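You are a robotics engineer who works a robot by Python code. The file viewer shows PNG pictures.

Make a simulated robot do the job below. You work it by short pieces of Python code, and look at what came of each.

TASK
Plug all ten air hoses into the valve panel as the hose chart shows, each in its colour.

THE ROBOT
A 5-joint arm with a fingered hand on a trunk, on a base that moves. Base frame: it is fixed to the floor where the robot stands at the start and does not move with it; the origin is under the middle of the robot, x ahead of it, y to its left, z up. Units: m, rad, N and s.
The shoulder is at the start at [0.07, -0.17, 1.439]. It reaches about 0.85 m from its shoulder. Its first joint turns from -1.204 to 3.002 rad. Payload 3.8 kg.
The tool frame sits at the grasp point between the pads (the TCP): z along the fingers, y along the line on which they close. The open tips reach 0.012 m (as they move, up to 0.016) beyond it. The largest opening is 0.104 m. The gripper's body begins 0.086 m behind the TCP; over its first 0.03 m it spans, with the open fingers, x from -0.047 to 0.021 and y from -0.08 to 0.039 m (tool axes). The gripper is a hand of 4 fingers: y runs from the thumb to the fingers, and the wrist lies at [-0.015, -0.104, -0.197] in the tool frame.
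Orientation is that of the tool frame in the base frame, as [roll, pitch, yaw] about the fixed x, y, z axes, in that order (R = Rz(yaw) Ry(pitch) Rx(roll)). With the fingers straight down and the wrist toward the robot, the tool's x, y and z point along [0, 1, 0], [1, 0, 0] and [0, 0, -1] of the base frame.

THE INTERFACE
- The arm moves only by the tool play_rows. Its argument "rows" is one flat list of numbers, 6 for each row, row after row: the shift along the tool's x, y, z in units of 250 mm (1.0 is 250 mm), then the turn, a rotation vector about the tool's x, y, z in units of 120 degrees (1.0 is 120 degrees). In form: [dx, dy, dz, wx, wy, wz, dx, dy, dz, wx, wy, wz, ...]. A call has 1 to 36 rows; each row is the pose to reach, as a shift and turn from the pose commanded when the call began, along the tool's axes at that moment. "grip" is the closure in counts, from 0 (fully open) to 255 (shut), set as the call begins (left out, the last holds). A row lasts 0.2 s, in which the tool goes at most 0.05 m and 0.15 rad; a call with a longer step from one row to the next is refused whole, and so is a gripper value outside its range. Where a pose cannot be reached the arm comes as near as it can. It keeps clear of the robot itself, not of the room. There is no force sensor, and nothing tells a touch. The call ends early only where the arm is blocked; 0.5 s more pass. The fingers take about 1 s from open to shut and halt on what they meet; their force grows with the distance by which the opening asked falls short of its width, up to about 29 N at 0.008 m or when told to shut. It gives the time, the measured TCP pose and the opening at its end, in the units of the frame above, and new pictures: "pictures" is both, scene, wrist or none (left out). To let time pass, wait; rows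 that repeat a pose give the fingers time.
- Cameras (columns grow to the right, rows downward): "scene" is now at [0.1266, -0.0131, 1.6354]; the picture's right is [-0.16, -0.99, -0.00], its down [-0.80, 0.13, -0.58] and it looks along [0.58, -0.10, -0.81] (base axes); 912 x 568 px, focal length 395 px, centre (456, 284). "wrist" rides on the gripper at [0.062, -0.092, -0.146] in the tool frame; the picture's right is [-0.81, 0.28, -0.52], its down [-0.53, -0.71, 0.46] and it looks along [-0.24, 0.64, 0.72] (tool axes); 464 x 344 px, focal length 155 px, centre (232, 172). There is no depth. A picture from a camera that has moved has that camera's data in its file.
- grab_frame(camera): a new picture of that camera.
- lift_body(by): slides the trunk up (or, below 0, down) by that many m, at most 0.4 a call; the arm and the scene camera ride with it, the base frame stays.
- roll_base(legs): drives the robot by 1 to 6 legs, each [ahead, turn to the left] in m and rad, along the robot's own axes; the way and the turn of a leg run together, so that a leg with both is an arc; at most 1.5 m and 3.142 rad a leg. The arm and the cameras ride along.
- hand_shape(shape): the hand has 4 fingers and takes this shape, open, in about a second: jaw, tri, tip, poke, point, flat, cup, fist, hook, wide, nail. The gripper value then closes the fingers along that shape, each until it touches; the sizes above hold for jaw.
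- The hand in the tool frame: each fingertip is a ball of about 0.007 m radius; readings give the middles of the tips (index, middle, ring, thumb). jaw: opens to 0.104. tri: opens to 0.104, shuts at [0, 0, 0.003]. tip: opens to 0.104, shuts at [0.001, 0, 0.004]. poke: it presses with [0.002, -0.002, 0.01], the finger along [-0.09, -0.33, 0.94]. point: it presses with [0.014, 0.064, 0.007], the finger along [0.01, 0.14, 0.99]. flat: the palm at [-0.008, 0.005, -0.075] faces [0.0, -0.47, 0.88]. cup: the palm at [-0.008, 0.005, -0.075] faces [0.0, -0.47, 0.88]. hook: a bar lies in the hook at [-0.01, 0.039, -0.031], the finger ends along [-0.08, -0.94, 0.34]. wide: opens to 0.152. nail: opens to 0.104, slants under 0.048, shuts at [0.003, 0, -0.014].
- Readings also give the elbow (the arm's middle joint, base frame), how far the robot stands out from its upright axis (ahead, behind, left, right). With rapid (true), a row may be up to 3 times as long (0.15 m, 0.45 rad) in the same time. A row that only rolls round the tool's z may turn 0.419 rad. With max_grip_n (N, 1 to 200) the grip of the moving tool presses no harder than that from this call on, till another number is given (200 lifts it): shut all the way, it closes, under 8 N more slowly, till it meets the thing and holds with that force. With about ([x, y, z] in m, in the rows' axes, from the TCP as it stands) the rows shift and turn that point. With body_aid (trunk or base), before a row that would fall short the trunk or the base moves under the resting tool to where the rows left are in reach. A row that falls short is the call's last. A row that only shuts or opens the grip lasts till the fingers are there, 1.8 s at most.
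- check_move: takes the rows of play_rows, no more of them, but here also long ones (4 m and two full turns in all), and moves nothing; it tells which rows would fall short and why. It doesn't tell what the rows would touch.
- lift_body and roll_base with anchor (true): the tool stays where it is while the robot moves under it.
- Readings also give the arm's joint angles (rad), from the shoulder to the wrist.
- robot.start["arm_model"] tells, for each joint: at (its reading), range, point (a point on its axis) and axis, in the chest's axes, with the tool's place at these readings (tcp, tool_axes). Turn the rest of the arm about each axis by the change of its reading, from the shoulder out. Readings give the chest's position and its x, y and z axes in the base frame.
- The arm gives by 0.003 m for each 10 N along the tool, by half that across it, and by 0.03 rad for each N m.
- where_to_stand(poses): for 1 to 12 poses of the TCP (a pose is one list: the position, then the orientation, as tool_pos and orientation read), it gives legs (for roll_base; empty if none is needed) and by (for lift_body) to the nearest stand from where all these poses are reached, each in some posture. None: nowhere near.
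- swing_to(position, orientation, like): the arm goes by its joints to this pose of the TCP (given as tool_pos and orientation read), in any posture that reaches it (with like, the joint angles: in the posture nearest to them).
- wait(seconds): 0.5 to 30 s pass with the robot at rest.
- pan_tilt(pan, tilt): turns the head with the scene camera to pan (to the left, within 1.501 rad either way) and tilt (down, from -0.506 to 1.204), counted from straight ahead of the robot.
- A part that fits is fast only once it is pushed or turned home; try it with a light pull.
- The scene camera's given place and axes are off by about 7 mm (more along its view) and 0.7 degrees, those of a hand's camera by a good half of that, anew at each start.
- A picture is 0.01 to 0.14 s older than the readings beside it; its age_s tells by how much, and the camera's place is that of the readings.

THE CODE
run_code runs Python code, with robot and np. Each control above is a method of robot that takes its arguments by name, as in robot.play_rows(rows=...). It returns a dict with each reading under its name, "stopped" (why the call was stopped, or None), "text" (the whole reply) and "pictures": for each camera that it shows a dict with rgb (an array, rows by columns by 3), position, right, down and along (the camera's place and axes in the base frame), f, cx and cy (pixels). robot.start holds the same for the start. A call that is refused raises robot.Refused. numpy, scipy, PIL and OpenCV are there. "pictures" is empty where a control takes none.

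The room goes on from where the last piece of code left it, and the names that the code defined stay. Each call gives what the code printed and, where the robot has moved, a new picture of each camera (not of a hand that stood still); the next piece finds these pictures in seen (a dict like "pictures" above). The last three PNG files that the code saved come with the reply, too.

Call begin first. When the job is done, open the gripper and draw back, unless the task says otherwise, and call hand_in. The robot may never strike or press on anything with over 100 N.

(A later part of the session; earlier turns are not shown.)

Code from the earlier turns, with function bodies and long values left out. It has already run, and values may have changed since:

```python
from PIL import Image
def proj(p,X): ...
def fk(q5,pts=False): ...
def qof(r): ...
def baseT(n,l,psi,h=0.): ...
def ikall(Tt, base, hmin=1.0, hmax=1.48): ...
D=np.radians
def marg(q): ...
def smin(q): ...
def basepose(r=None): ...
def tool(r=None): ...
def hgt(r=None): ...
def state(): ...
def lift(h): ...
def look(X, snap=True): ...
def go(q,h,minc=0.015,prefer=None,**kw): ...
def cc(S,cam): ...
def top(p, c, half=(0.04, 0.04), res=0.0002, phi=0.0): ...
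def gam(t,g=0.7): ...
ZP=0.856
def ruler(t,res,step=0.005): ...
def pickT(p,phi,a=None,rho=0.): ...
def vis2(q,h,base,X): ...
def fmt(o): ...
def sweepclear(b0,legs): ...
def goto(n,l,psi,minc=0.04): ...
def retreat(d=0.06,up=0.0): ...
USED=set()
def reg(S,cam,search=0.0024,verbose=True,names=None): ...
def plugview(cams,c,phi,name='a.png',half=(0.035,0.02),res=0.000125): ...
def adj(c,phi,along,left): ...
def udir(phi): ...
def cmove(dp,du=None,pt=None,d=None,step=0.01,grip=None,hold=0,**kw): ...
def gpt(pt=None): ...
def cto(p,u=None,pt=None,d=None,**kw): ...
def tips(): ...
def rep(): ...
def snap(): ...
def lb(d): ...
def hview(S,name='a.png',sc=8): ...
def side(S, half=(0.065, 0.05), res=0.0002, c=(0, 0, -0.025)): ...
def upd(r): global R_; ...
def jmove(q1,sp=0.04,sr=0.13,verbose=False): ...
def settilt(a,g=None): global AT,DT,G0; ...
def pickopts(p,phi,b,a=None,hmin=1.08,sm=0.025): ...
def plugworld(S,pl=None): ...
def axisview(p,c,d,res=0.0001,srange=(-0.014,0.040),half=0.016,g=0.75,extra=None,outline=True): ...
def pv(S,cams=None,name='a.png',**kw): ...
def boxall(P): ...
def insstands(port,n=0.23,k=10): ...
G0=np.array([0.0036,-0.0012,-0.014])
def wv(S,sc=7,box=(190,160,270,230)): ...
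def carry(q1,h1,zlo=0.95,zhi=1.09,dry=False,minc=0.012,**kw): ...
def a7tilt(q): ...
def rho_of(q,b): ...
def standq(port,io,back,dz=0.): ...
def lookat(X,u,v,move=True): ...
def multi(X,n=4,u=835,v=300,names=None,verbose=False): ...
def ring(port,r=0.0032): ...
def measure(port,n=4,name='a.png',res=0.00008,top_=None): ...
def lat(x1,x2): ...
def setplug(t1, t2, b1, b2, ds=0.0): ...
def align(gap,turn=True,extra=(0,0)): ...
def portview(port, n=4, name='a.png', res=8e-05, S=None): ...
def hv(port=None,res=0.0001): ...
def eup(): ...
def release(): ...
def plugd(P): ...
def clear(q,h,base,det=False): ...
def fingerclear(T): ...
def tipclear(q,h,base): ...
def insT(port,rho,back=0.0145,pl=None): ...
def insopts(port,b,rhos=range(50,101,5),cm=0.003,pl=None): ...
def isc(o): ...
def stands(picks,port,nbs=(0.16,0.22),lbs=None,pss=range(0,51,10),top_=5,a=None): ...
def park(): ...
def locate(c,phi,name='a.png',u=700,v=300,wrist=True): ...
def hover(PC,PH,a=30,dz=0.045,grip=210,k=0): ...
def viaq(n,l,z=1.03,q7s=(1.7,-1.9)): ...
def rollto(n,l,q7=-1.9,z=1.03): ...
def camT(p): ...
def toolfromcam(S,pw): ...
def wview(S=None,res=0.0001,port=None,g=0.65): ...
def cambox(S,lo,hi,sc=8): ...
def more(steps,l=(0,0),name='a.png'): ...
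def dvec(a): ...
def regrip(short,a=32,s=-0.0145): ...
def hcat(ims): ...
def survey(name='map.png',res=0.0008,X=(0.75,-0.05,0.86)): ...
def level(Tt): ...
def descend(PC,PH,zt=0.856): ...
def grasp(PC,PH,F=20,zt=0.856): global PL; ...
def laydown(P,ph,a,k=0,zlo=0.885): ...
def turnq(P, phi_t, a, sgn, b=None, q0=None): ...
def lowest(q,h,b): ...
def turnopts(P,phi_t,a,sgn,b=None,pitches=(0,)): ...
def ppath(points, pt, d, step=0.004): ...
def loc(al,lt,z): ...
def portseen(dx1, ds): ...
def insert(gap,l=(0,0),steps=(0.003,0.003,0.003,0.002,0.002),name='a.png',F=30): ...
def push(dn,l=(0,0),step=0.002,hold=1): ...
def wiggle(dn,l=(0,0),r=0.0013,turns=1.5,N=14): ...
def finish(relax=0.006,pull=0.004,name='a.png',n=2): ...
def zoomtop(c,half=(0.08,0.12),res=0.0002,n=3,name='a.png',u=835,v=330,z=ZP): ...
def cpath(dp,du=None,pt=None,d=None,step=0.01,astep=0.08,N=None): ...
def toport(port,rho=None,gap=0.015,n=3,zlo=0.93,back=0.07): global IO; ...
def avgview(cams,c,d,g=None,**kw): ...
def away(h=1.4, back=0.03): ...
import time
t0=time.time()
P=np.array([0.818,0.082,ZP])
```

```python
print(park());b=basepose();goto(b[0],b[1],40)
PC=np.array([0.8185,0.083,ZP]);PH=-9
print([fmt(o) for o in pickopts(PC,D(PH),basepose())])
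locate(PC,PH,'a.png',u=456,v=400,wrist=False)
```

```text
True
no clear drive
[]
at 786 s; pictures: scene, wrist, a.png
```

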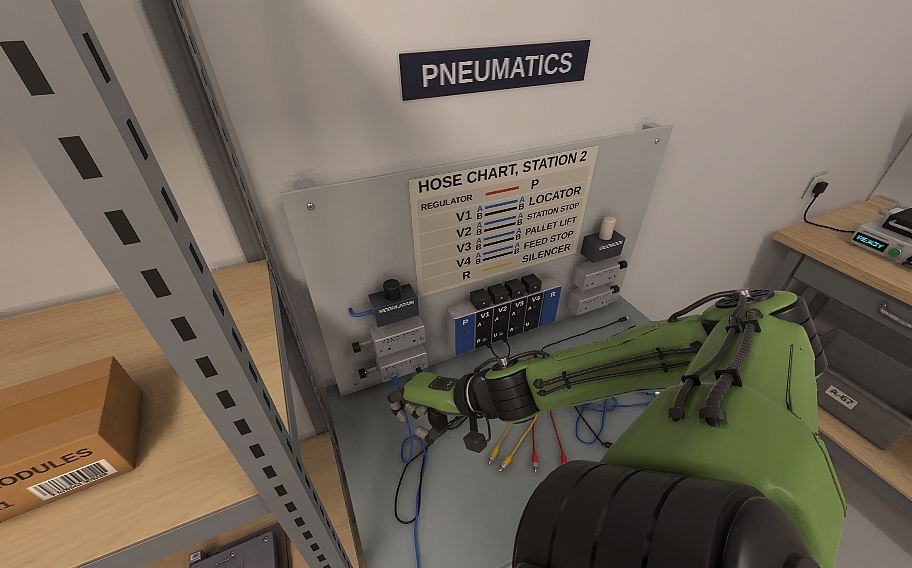

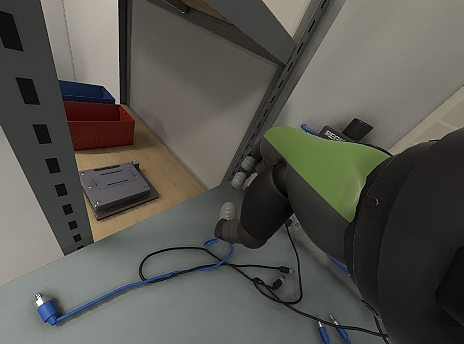

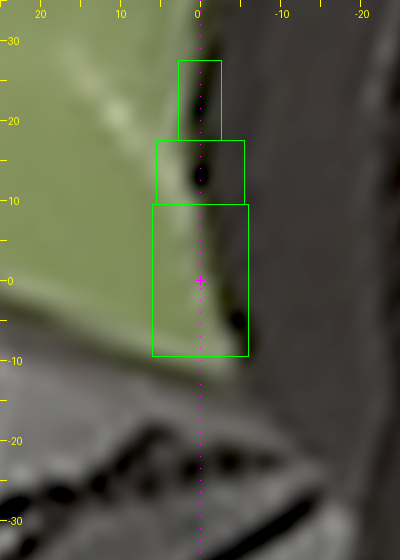

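```python
b=basepose();bb=(b[0],b[1],D(40));o=pickopts(PC,D(PH),bb)[0];print(fmt(o))
q0=qof(R_);print([round(min(clear(q0+(o['q']-q0)*t,1.45,b),tipclear(q0+(o['q']-q0)*t,1.45,b)),3) for t in np.linspace(0,1,11)])
print(go(o['q'],1.45));rep();goto(b[0],b[1],40);rep()
locate(PC,PH,'a.png',u=456,v=400)
```

```text
q=[-0.18  0.77  1.59 -1.65  2.65] h=1.319 c=0.042 m=0.348 s=0.07
[0.14, 0.136, 0.106, 0.087, 0.089, 0.08, 0.079, 0.082, 0.085, 0.089, 0.106]
NOTE: ["out of reach, approached as far as the arm can: row 1 (row 1: the arm can't take that pose from this posture; short by 0.013 m and 0.07 rad)"]
jmove off: at [-0.689  1.292  2.089 -0.33   1.438] wanted [-0.2987  0.8919  1.7008 -1.3477  2.376 ] dh 0.002
True
G [ 0.7561 -0.0426  0.9862] phi -21.6 pitch 0.0 ytilt -0.1 h 1.449 w 0.0207 tips [ 0.0019  0.0178 -0.0144  0.0027 -0.0183 -0.0148] tipz [0.9857 0.9865]
t=794 base n 0.202 l 0.314 psi 40.0 h 1.449 q [-0.182  0.773  1.588 -1.656  2.656] tcp [0.8232 0.0824 0.9735] w 0.0207 out [0.405, 0.272, 0.309, 0.61]
G [0.8195 0.0842 0.9874] phi -9.2 pitch 0.2 ytilt -0.0 h 1.449 w 0.0207 tips [ 0.0019  0.0178 -0.0144  0.0027 -0.0183 -0.0148] tipz [0.9869 0.9877]
at 795 s; pictures: scene, wrist, a.png
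```

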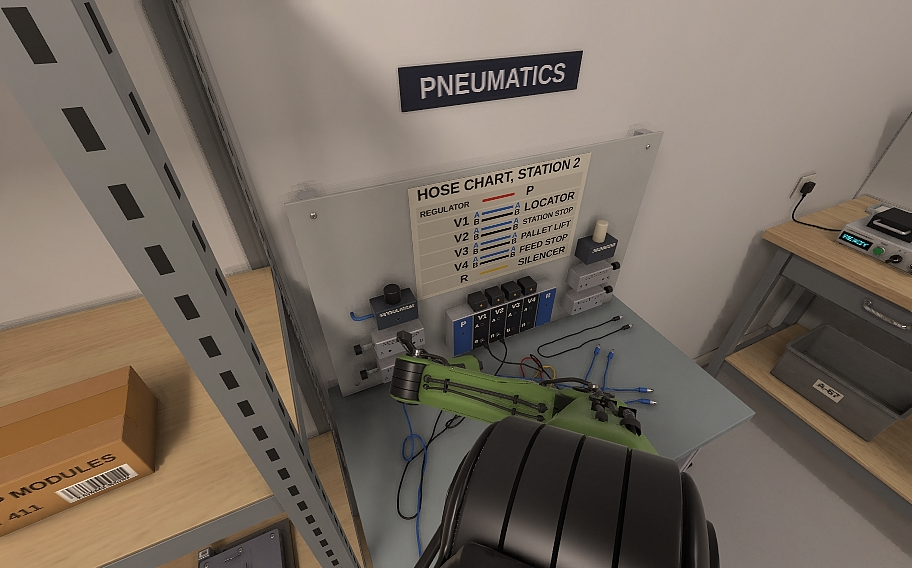

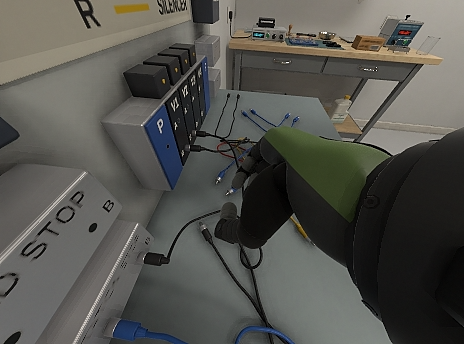

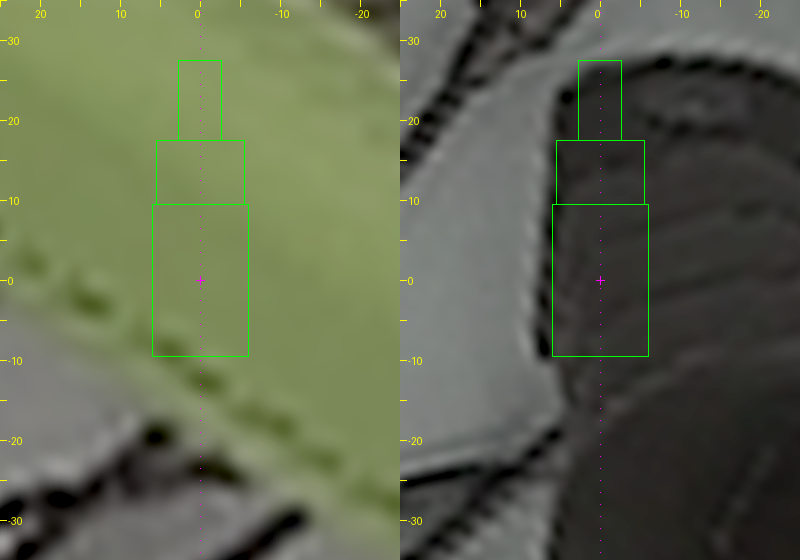

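```python
PC=np.array([0.8195,0.0828,ZP]);PH=-12
hover(PC,PH);descend(PC,PH,0.871);S=snap();pw=reg(S,'wrist',verbose=True)
plugview([cc(S,'wrist'),pw],PC,PH,'a.png',half=(0.035,0.03))
```

```text
q=[-0.15  0.76  1.56 -1.68  2.67] h=1.32 c=0.044 m=0.324 s=0.069
G [0.8199 0.0826 0.8719] phi -11.8 pitch -0.2 ytilt 0.1 h 1.335 w 0.0207 tips [ 0.0019  0.0178 -0.0144  0.0027 -0.0183 -0.0148] tipz [0.8715 0.8721]
wrist ['P'] raw off mm [ 1.59 -0.27] pose [ 0.7 -0.5 -0.   0.2  0.2  0.3] rms 0.01
at 800 s; pictures: scene, wrist, a.png
```

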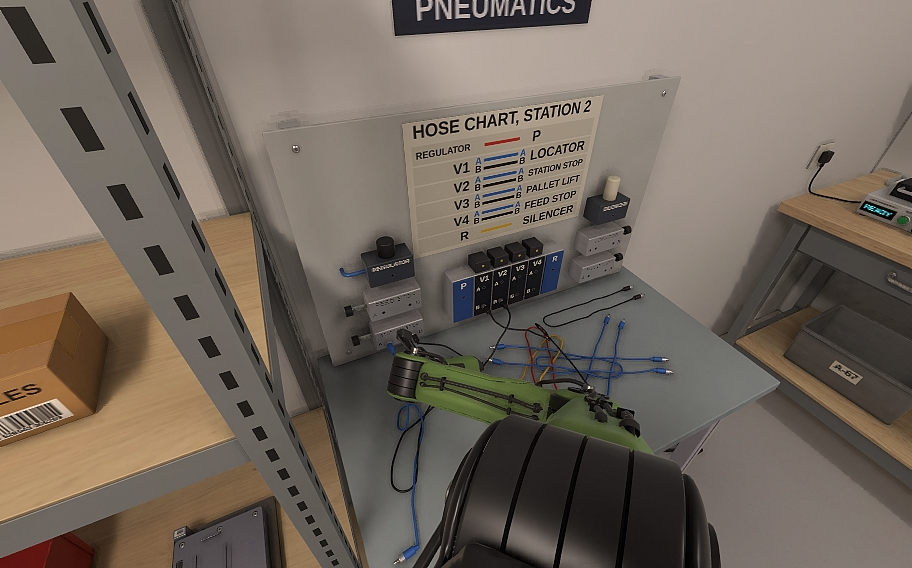

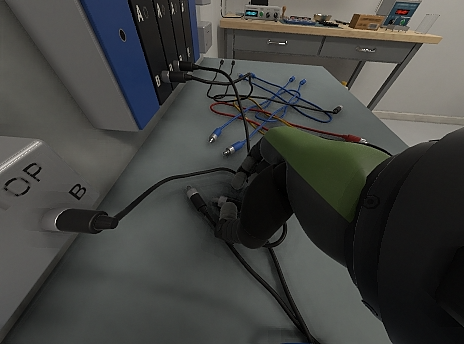

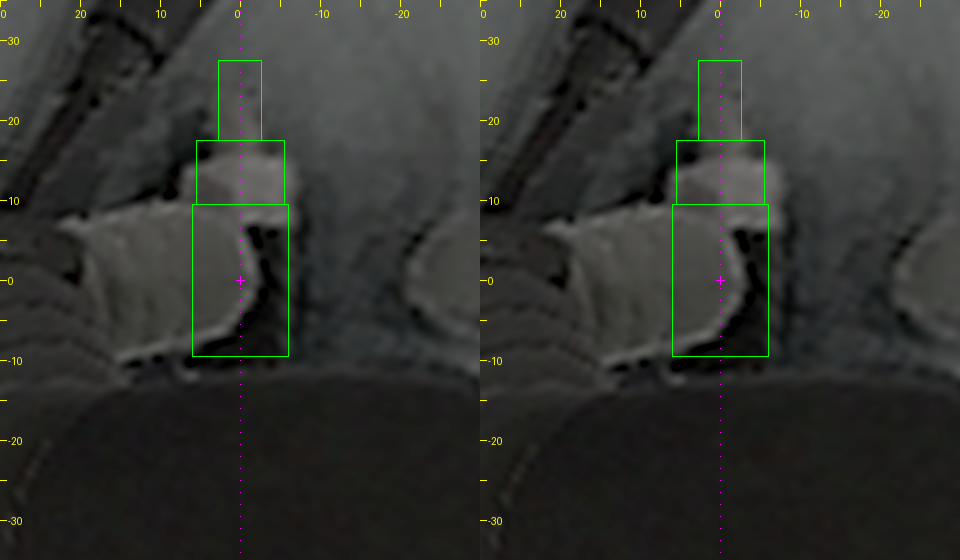

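```python
PC=adj(PC,PH,-2.5,-0.3);ok=grasp(PC,PH);print(ok)
if ok: lb(0.06)
```

```text
G [0.8189 0.0841 0.8586] phi -12.2 pitch -0.0 ytilt -0.2 h 1.322 w 0.0207 tips [ 0.0029  0.0188 -0.0134  0.0027 -0.0183 -0.0148] tipz [0.8577 0.8589]
G [0.819  0.0843 0.8587] phi -12.4 pitch -0.0 ytilt -0.2 h 1.322 w 0.0120 tips [ 0.0031  0.0122 -0.0128  0.0019 -0.0137 -0.0145] tipz [0.8574 0.8584]
G [0.8183 0.0829 0.8871] phi -12.3 pitch -0.1 ytilt -0.3 h 1.352 w 0.0060 tips [ 0.0039  0.0092 -0.014   0.0018 -0.0123 -0.0143] tipz [0.8872 0.8866]
True
at 808 s; pictures: scene, wrist, a.png
```

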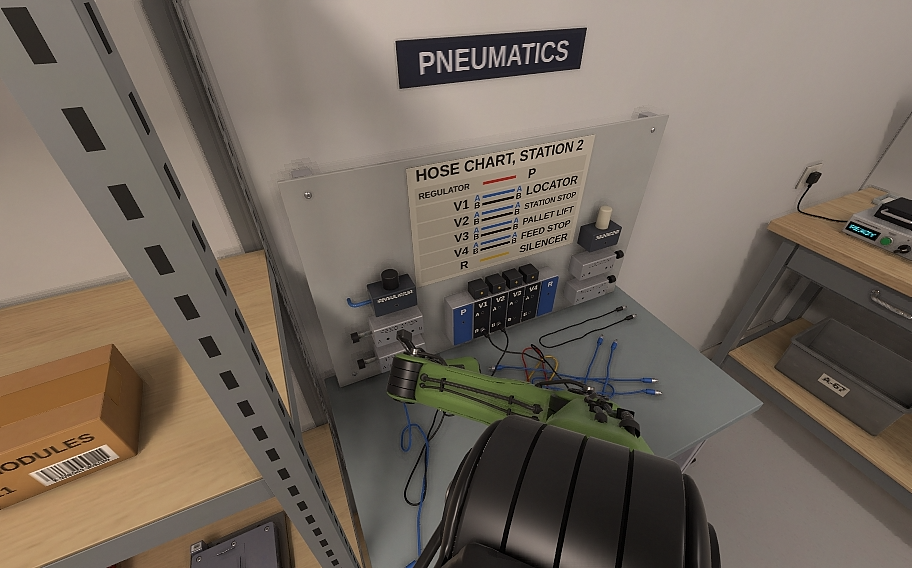

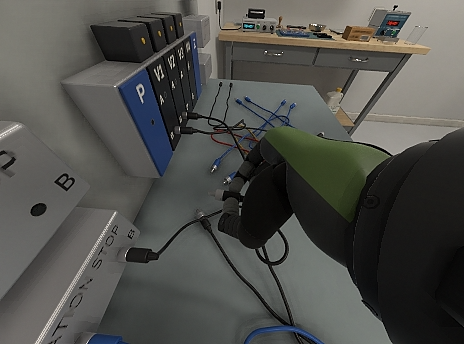

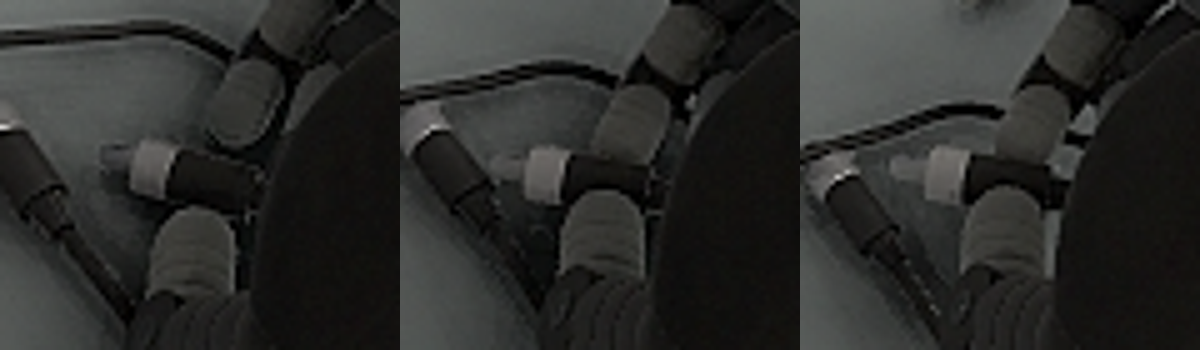

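```python
lift(1.48);q,h=viaq(0.74,0.12,1.04,(qof(R_)[4],-1.95));q[4]=qof(R_)[4]
q0=qof(R_);print([round(smin(q0+(q-q0)*t),3) for t in np.linspace(0,1,11)])
print([np.round((baseT(*basepose(),1.48)@fk(q0+(q-q0)*t)@np.r_[G0,1])[:3],2) for t in np.linspace(0,1,6)])
print(carry(q,h,zlo=0.94,zhi=1.12,sp=0.03,sr=0.11));rep();look((0.76,0.12,0.9));S=snap()
```

```text
via [-1.05  1.5   1.8  -0.3   0.  ] h 1.47 [0.7526 0.1398 1.0073] tilt 30
[np.float64(0.069), np.float64(0.075), np.float64(0.076), np.float64(0.068), np.float64(0.052), np.float64(0.032), np.float64(0.011), np.float64(0.012), np.float64(0.033), np.float64(0.054), np.float64(0.074)]
[array([0.82, 0.08, 1.01]), array([0.84, 0.06, 1.03]), array([0.86, 0.06, 1.04]), array([0.85, 0.09, 1.05]), array([0.81, 0.13, 1.03]), array([0.74, 0.17, 1.02])]
True
G [0.7391 0.1716 1.0079] phi 75.6 pitch -2.8 ytilt -19.0 h 1.470 w 0.0057 tips [ 0.0039  0.0092 -0.014   0.0018 -0.0123 -0.0143] tipz [1.0047 1.011 ]
at 815 s; pictures: scene, wrist
```

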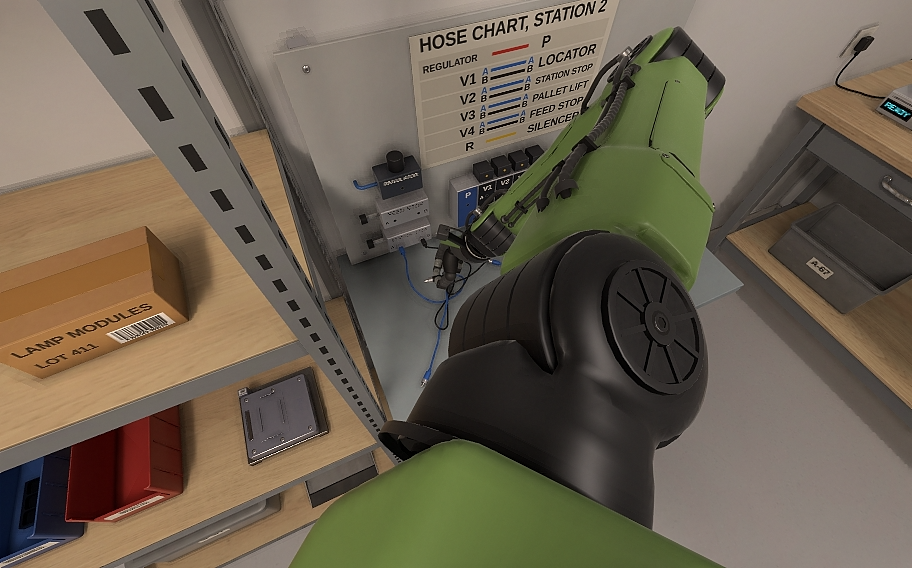

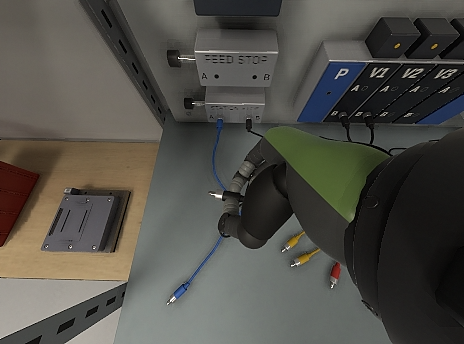

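```python
def zs(X,w=110,h=110,sc=4,S=None,g=0.7):
    S=S or snap();p=cc(S,'scene');u,v=proj(p,np.array(X,float)).astype(int);u=np.clip(u,w,912-w);v=np.clip(v,h,568-h)
    return gam(np.array(Image.fromarray(p['rgb'][v-h:v+h,u-w:u+w]).resize((2*w*sc,2*h*sc),Image.BICUBIC)).astype(float),g)
i0=zs((0.76,0.14,0.9),60,80)
q=qof(R_);q[4]=0.5;print(jmove(q,sp=0.03,sr=0.13));i1=zs((0.76,0.14,0.9),60,80)
q[4]=-1.95;print(jmove(q,sp=0.03,sr=0.13));i2=zs((0.76,0.14,0.9),60,80);hcat([i0,i1,i2]).save('a.png');rep()
```

```text
True
True
G [0.7815 0.1506 1.0243] phi -9.4 pitch -2.0 ytilt -61.7 h 1.470 w 0.0057 tips [ 0.0039  0.0092 -0.014   0.0018 -0.0123 -0.0143] tipz [1.0152 1.0338]
at 825 s; pictures: scene, wrist, a.png
```

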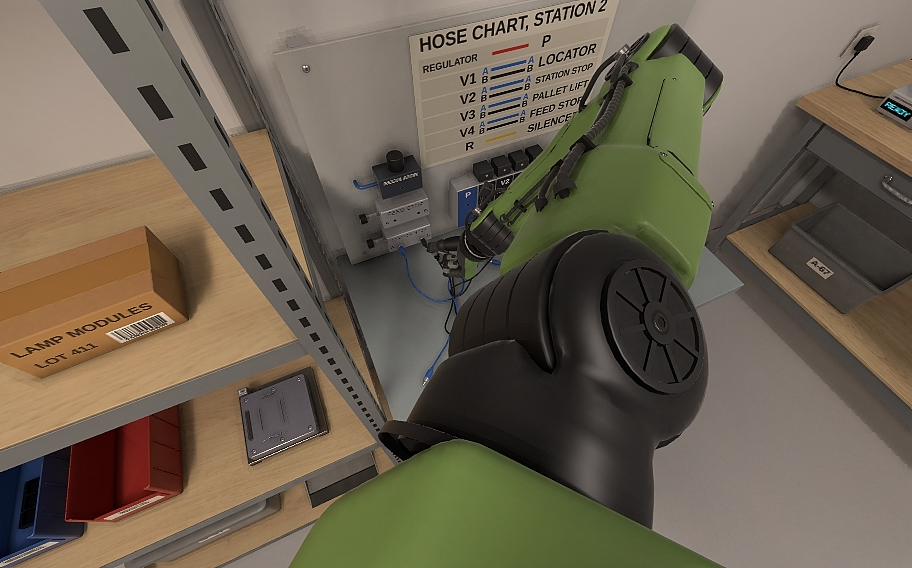

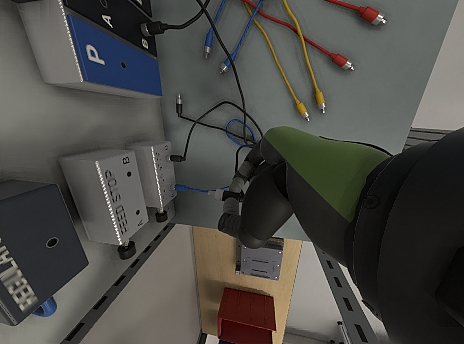

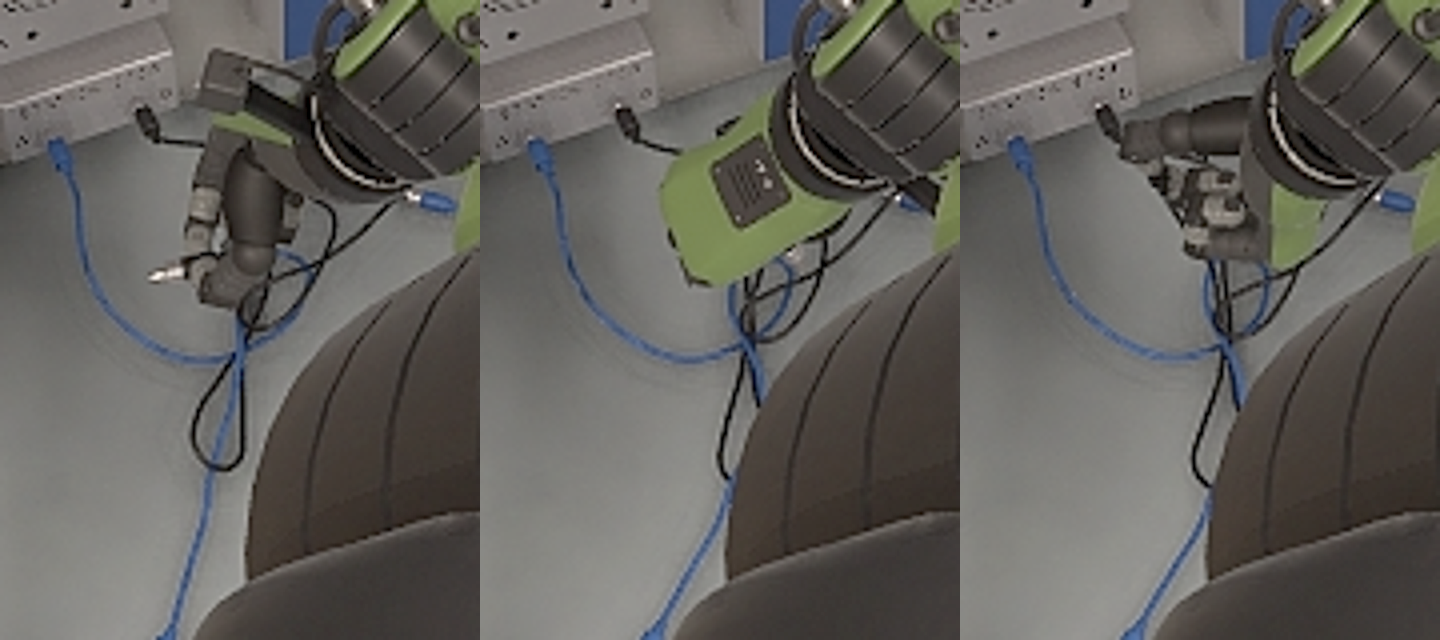

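```python
for o in insopts('FB',basepose(),range(60,106,5)): print(fmt(o))
toport('FB',rho=80)
```

```text
rho=60 q=[-1.08  1.79  1.35  0.27 -1.89] h=1.403 c=0.025 fc=0.05 vis=3.203 m=0.071 s=0.101
rho=65 q=[-1.02  1.72  1.32  0.35 -1.92] h=1.391 c=0.027 fc=0.05 vis=6.29 m=0.136 s=0.101
rho=70 q=[-0.96  1.67  1.29  0.44 -1.94] h=1.38 c=0.029 fc=0.048 vis=6.466 m=0.196 s=0.101
rho=75 q=[-0.9   1.61  1.26  0.52 -1.96] h=1.369 c=0.029 fc=0.046 vis=6.647 m=0.253 s=0.101
rho=80 q=[-0.84  1.56  1.23  0.61 -1.96] h=1.357 c=0.03 fc=0.042 vis=6.837 m=0.309 s=0.101
rho=85 q=[-0.79  1.52  1.2   0.69 -1.96] h=1.346 c=0.031 fc=0.037 vis=7.035 m=0.364 s=0.101
rho=90 q=[-0.73  1.47  1.16  0.77 -1.96] h=1.334 c=0.031 fc=0.033 vis=7.241 m=0.418 s=0.102
rho=95 q=[-0.68  1.43  1.13  0.85 -1.95] h=1.323 c=0.021 fc=0.03 vis=7.453 m=0.473 s=0.103
rho=100 q=[-0.62  1.39  1.09  0.92 -1.93] h=1.312 c=0.013 fc=0.026 vis=7.667 m=0.529 s=0.105
rho=105 q=[-0.57  1.35  1.05  1.   -1.92] h=1.301 c=0.011 fc=0.024 vis=7.878 m=0.585 s=0.107
rho=80 q=[-0.84  1.56  1.23  0.61 -1.96] h=1.357 c=0.03 fc=0.042 vis=6.837 m=0.309 s=0.101
rho 94
tip gap 13.0 mm; port at x1 -0.8 x2 -1.3; dir [1.     0.0015 0.0046] e [-0.4608 -0.8875] [-0.9042  0.4272] reg shift [-0.1 -1.3 -0.9] w 0.0042
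at 839 s; pictures: scene, wrist, a.png
```

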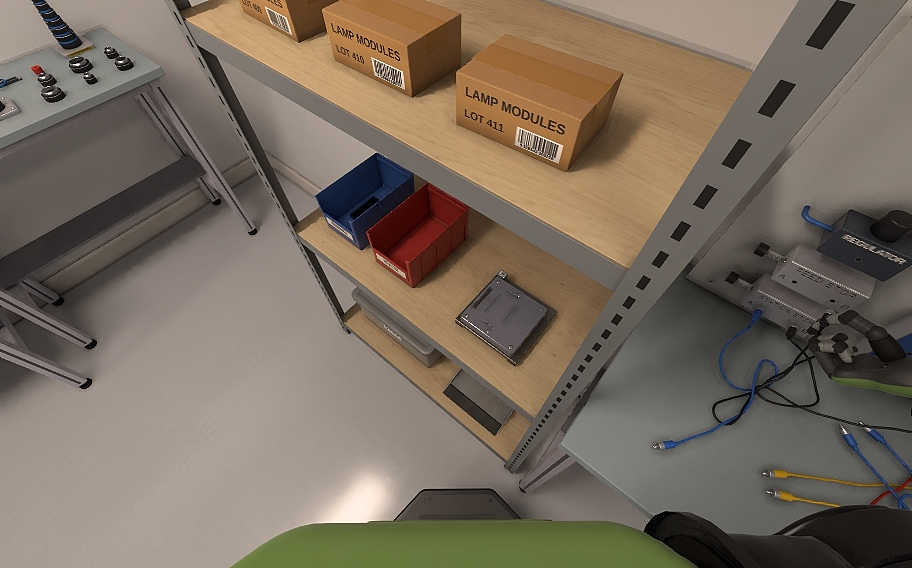

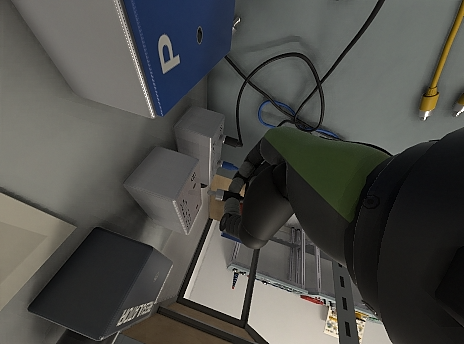

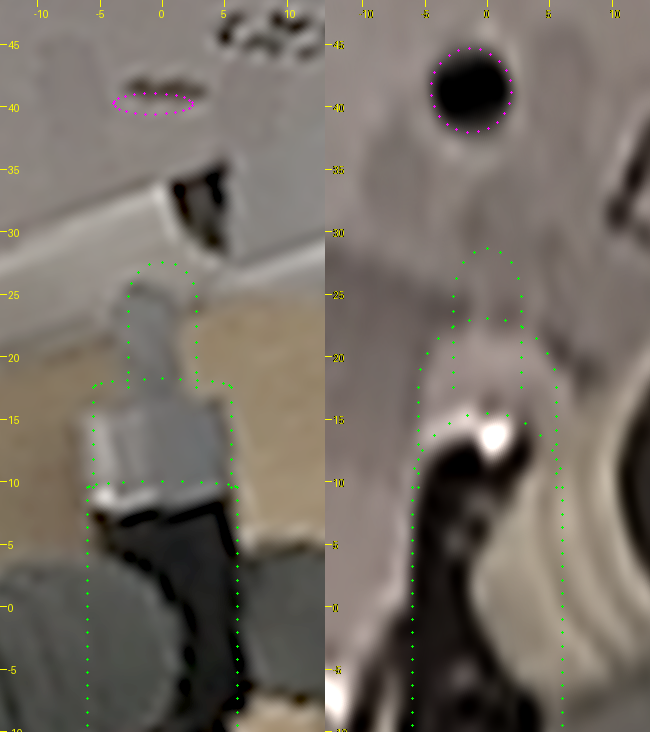

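```python
setplug(-1.7,0.5,0.5,0,-2);portseen(1.1,1.0);align(0.003);print('rho %.0f'%rho_of(qof(R_),basepose()),clear(qof(R_),hgt(),basepose(),True));measure('FB',3)
```

```text
plug in hand [ 0.0021 -0.0015 -0.0121] a 25.8 b -6.2
move [13.2  0.8 -2.5]
rho 87 (0.041, 'lcyl', 7)
tip gap 2.4 mm; port at x1 -0.5 x2 0.7; dir [1.     0.0059 0.0003] e [-0.5626 -0.8267] [-0.903   0.4295] reg shift [ 0.6 -0.1 -0.3] w 0.0042
at 843 s; pictures: scene, wrist, a.png
```

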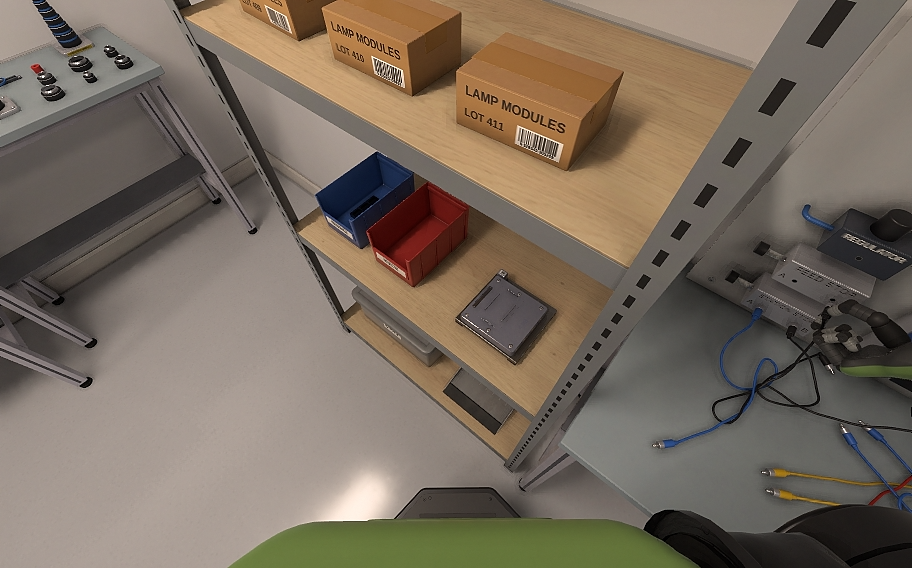

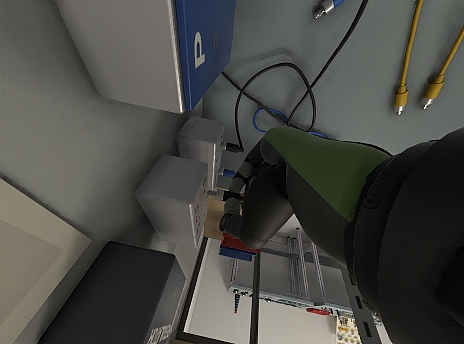

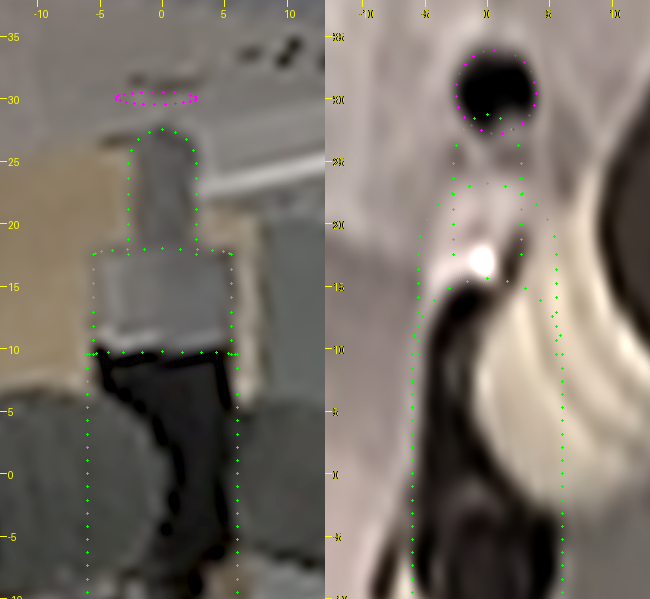

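```python
insert(0.0038,(0.1,-0.7),steps=(0.003,0.002),F=20,name='b.png');portview('FB',3)
```

```text
push 4.8 -> tip [ 2.8  1.  -1. ] w 0.0045
push 2.0 -> tip [ 2.8  0.6 -0.7] w 0.0035
push 3.0 -> tip [ 5.4 -0.  -1.5] w 0.0039
push 2.0 -> tip [ 6.6  1.8 -1. ] w 0.0036
(0.0311, 'lcyl', 7)
at 851 s; pictures: scene, wrist, b.png, a.png
```

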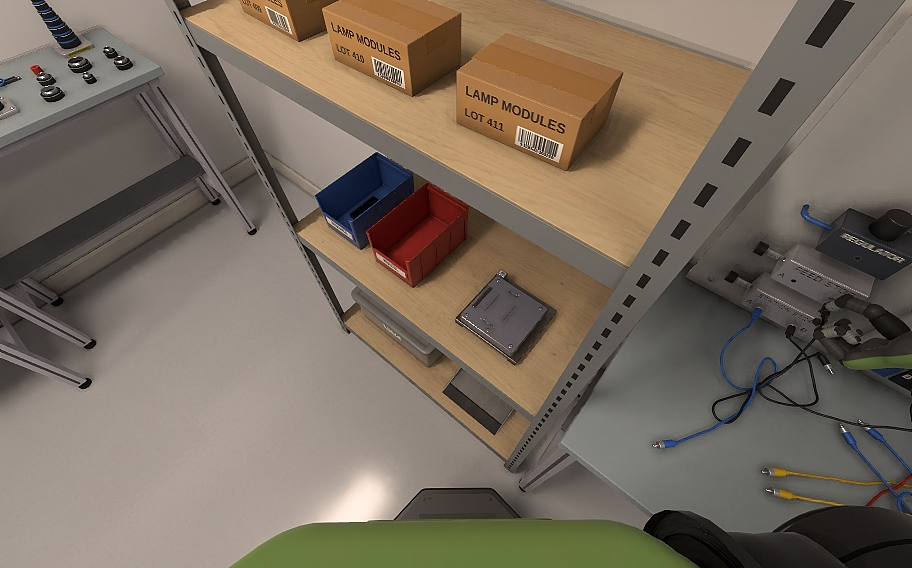

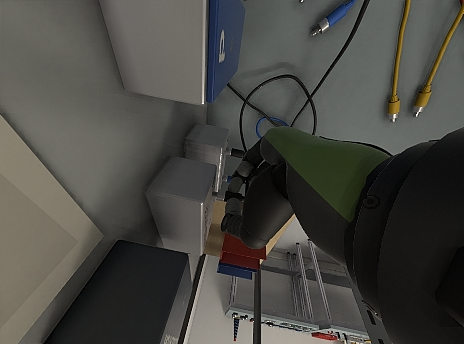

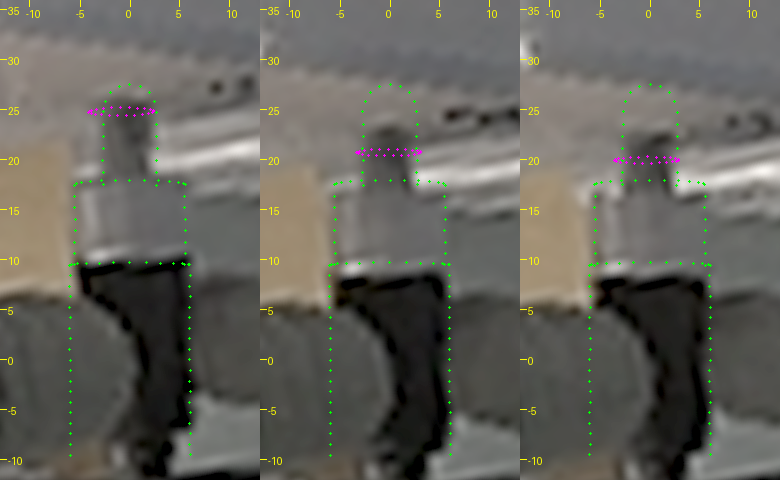

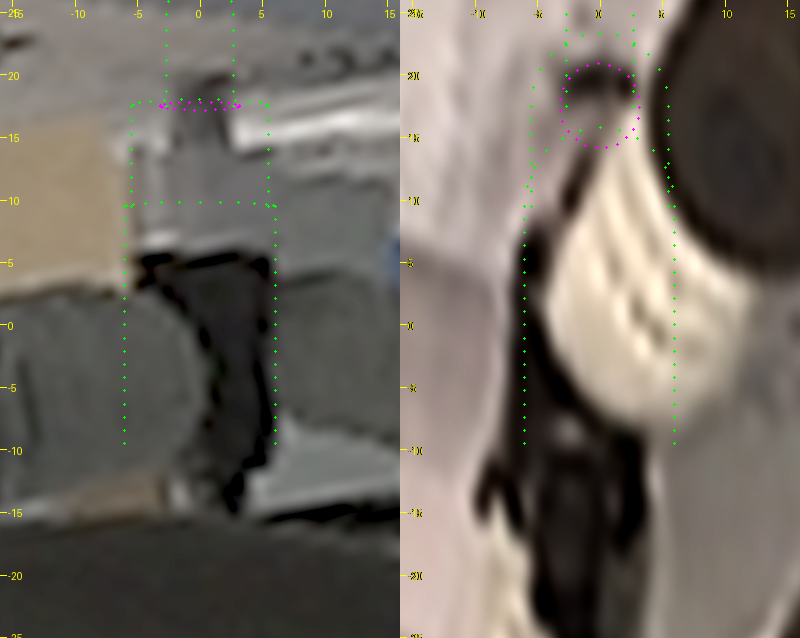

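```python
push(0,(-0.3,1.6));wiggle(0.003);i1=wview();wiggle(0.003);i2=wview();hcat([i1,i2]).save('b.png');print(clear(qof(R_),hgt(),basepose(),True),rho_of(qof(R_),basepose()));portview('FB',3)
```

```text
push 0.0 -> tip [ 6.3 -0.3 -1. ] w 0.0036
wiggle 3.0 -> tip [ 8.8  0.4 -1.7] w 0.0032
wiggle 3.0 -> tip [10.2  0.2 -0.5] w 0.0032
(0.0295, 'lcyl', 7) 79.9732760840178
at 860 s; pictures: scene, wrist, b.png, a.png
```

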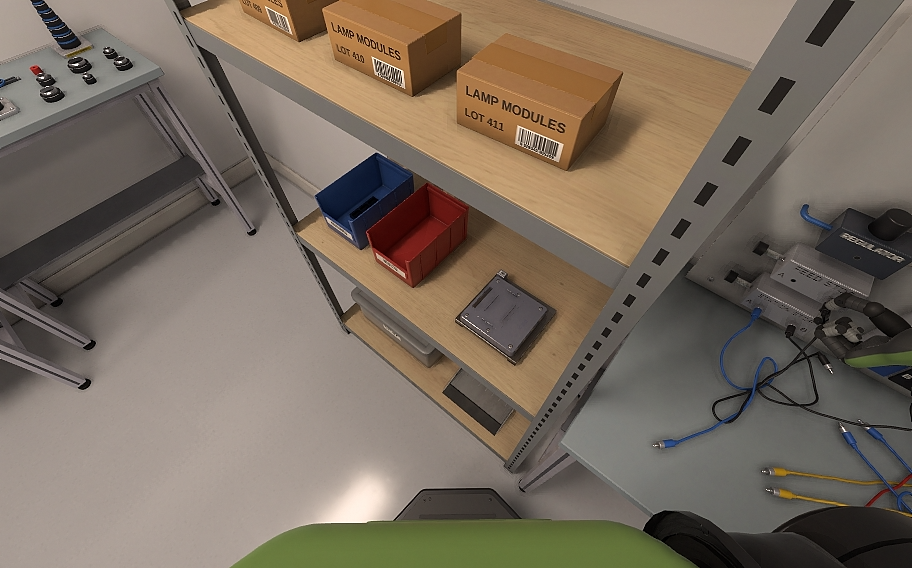

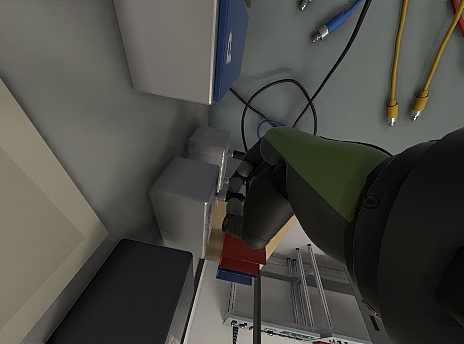

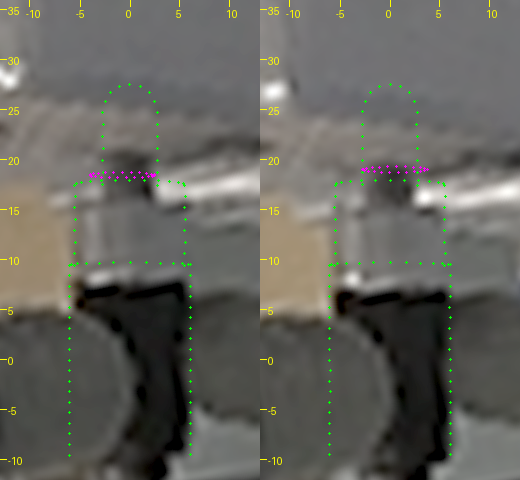

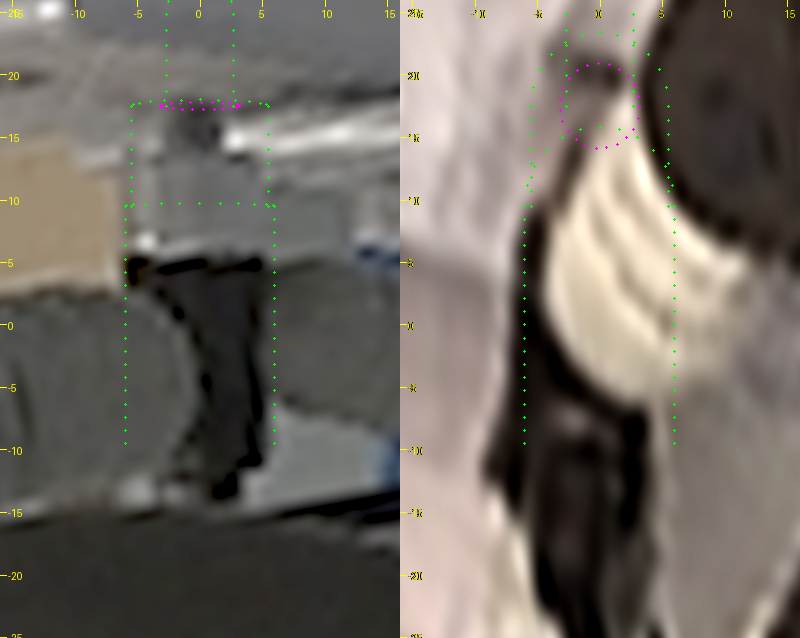

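```python
push(0,(0.3,2.0));i0=wview();wiggle(0.003);i1=wview();hcat([i0,i1]).save('b.png');portview('FB',3)
```

```text
push 0.0 -> tip [10.4 -0.  -1.4] w 0.0032
wiggle 3.0 -> tip [13.6  0.5  0.7] w 0.0031
at 867 s; pictures: scene, wrist, b.png, a.png
```

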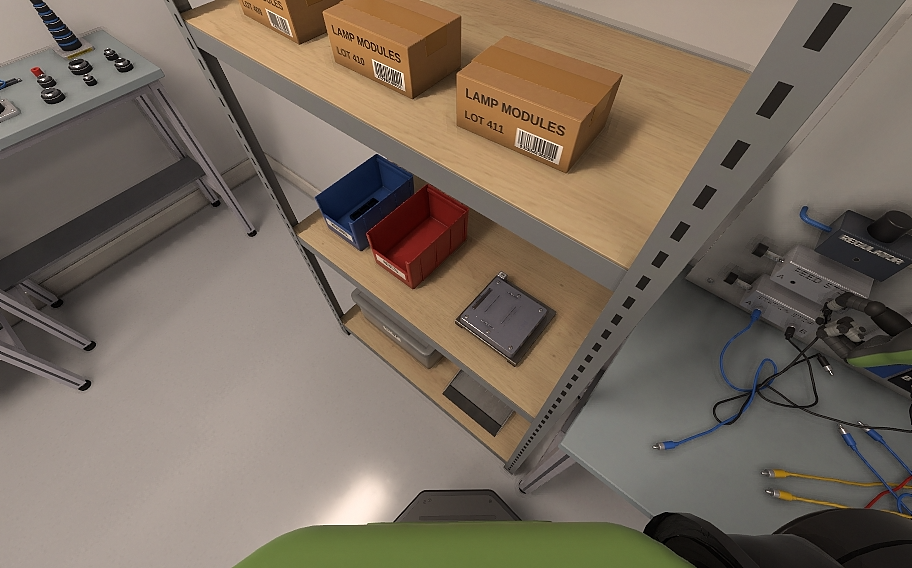

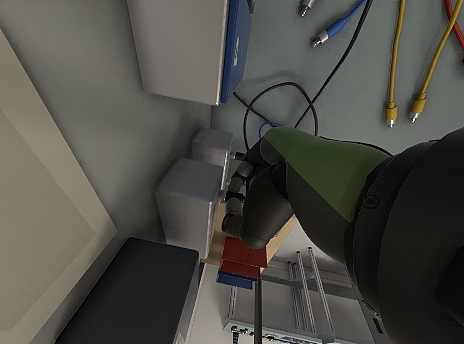

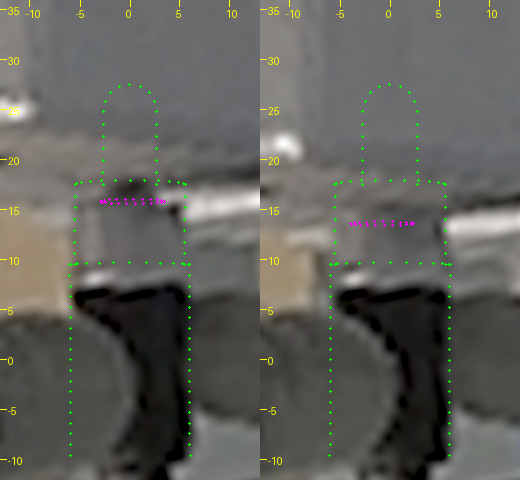

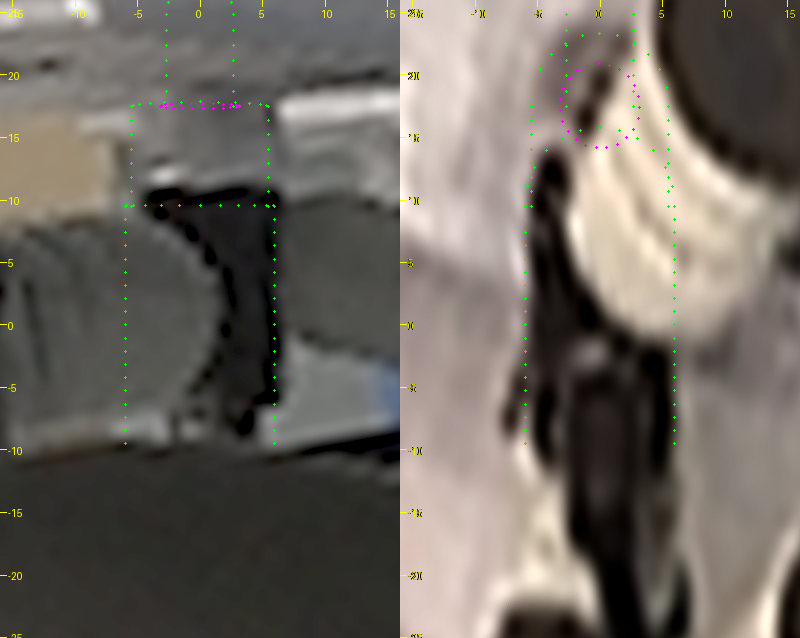

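```python
wiggle(0.0015,r=0.0008,N=8,turns=1);finish(0.007)
```

```text
wiggle 1.5 -> tip [14.4 -0.7  0.1] w 0.0035
push -7.0 -> tip [12.4 -1.1  0.5] w 0.003
push -4.0 -> tip [11.7 -1.7  1.5] w 0.0029
push -1.0 -> tip [11.2 -1.7  1.4] w 0.0029
push 2.8 -> tip [11.3 -1.4  1.4] w 0.0029
at 879 s; pictures: scene, wrist, a.png
```

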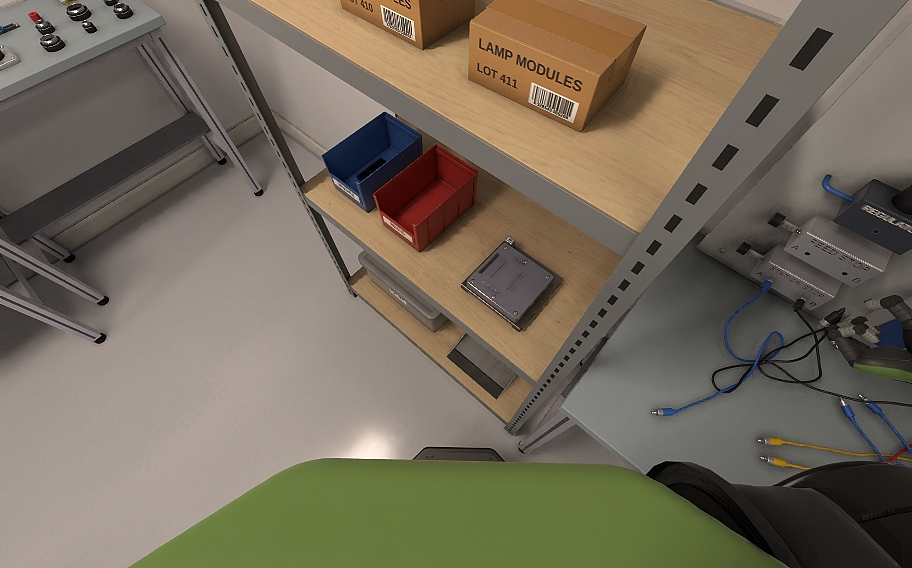

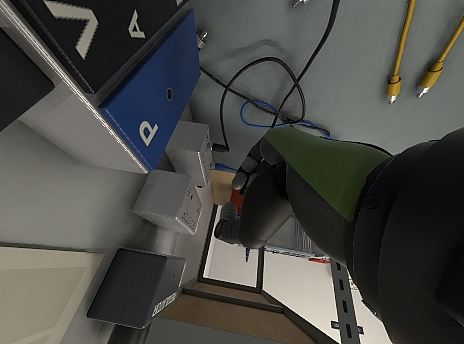

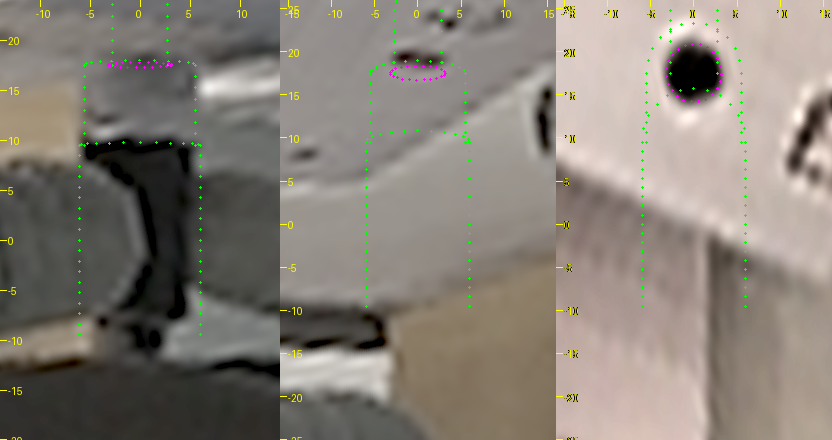

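```python
USED.discard('FB');rep();lookat(gpt(),456,284);S=snap()
a=zs(gpt()+[0,0,-0.04],70,70,6,S);b_=gam(np.array(Image.fromarray(S['wrist']['rgb'][60:260,170:330]).resize((672,840),Image.BICUBIC)).astype(float),0.6)
hcat([a,b_]).save('a.png')
```

```text
G [0.8648 0.1091 1.012 ] phi 3.2 pitch -6.7 ytilt -77.0 h 1.358 w 0.0203 tips [ 0.0027  0.0168 -0.0148  0.0033 -0.0182 -0.015 ] tipz [0.9946 1.0286]
at 881 s; pictures: scene, wrist, a.png
```

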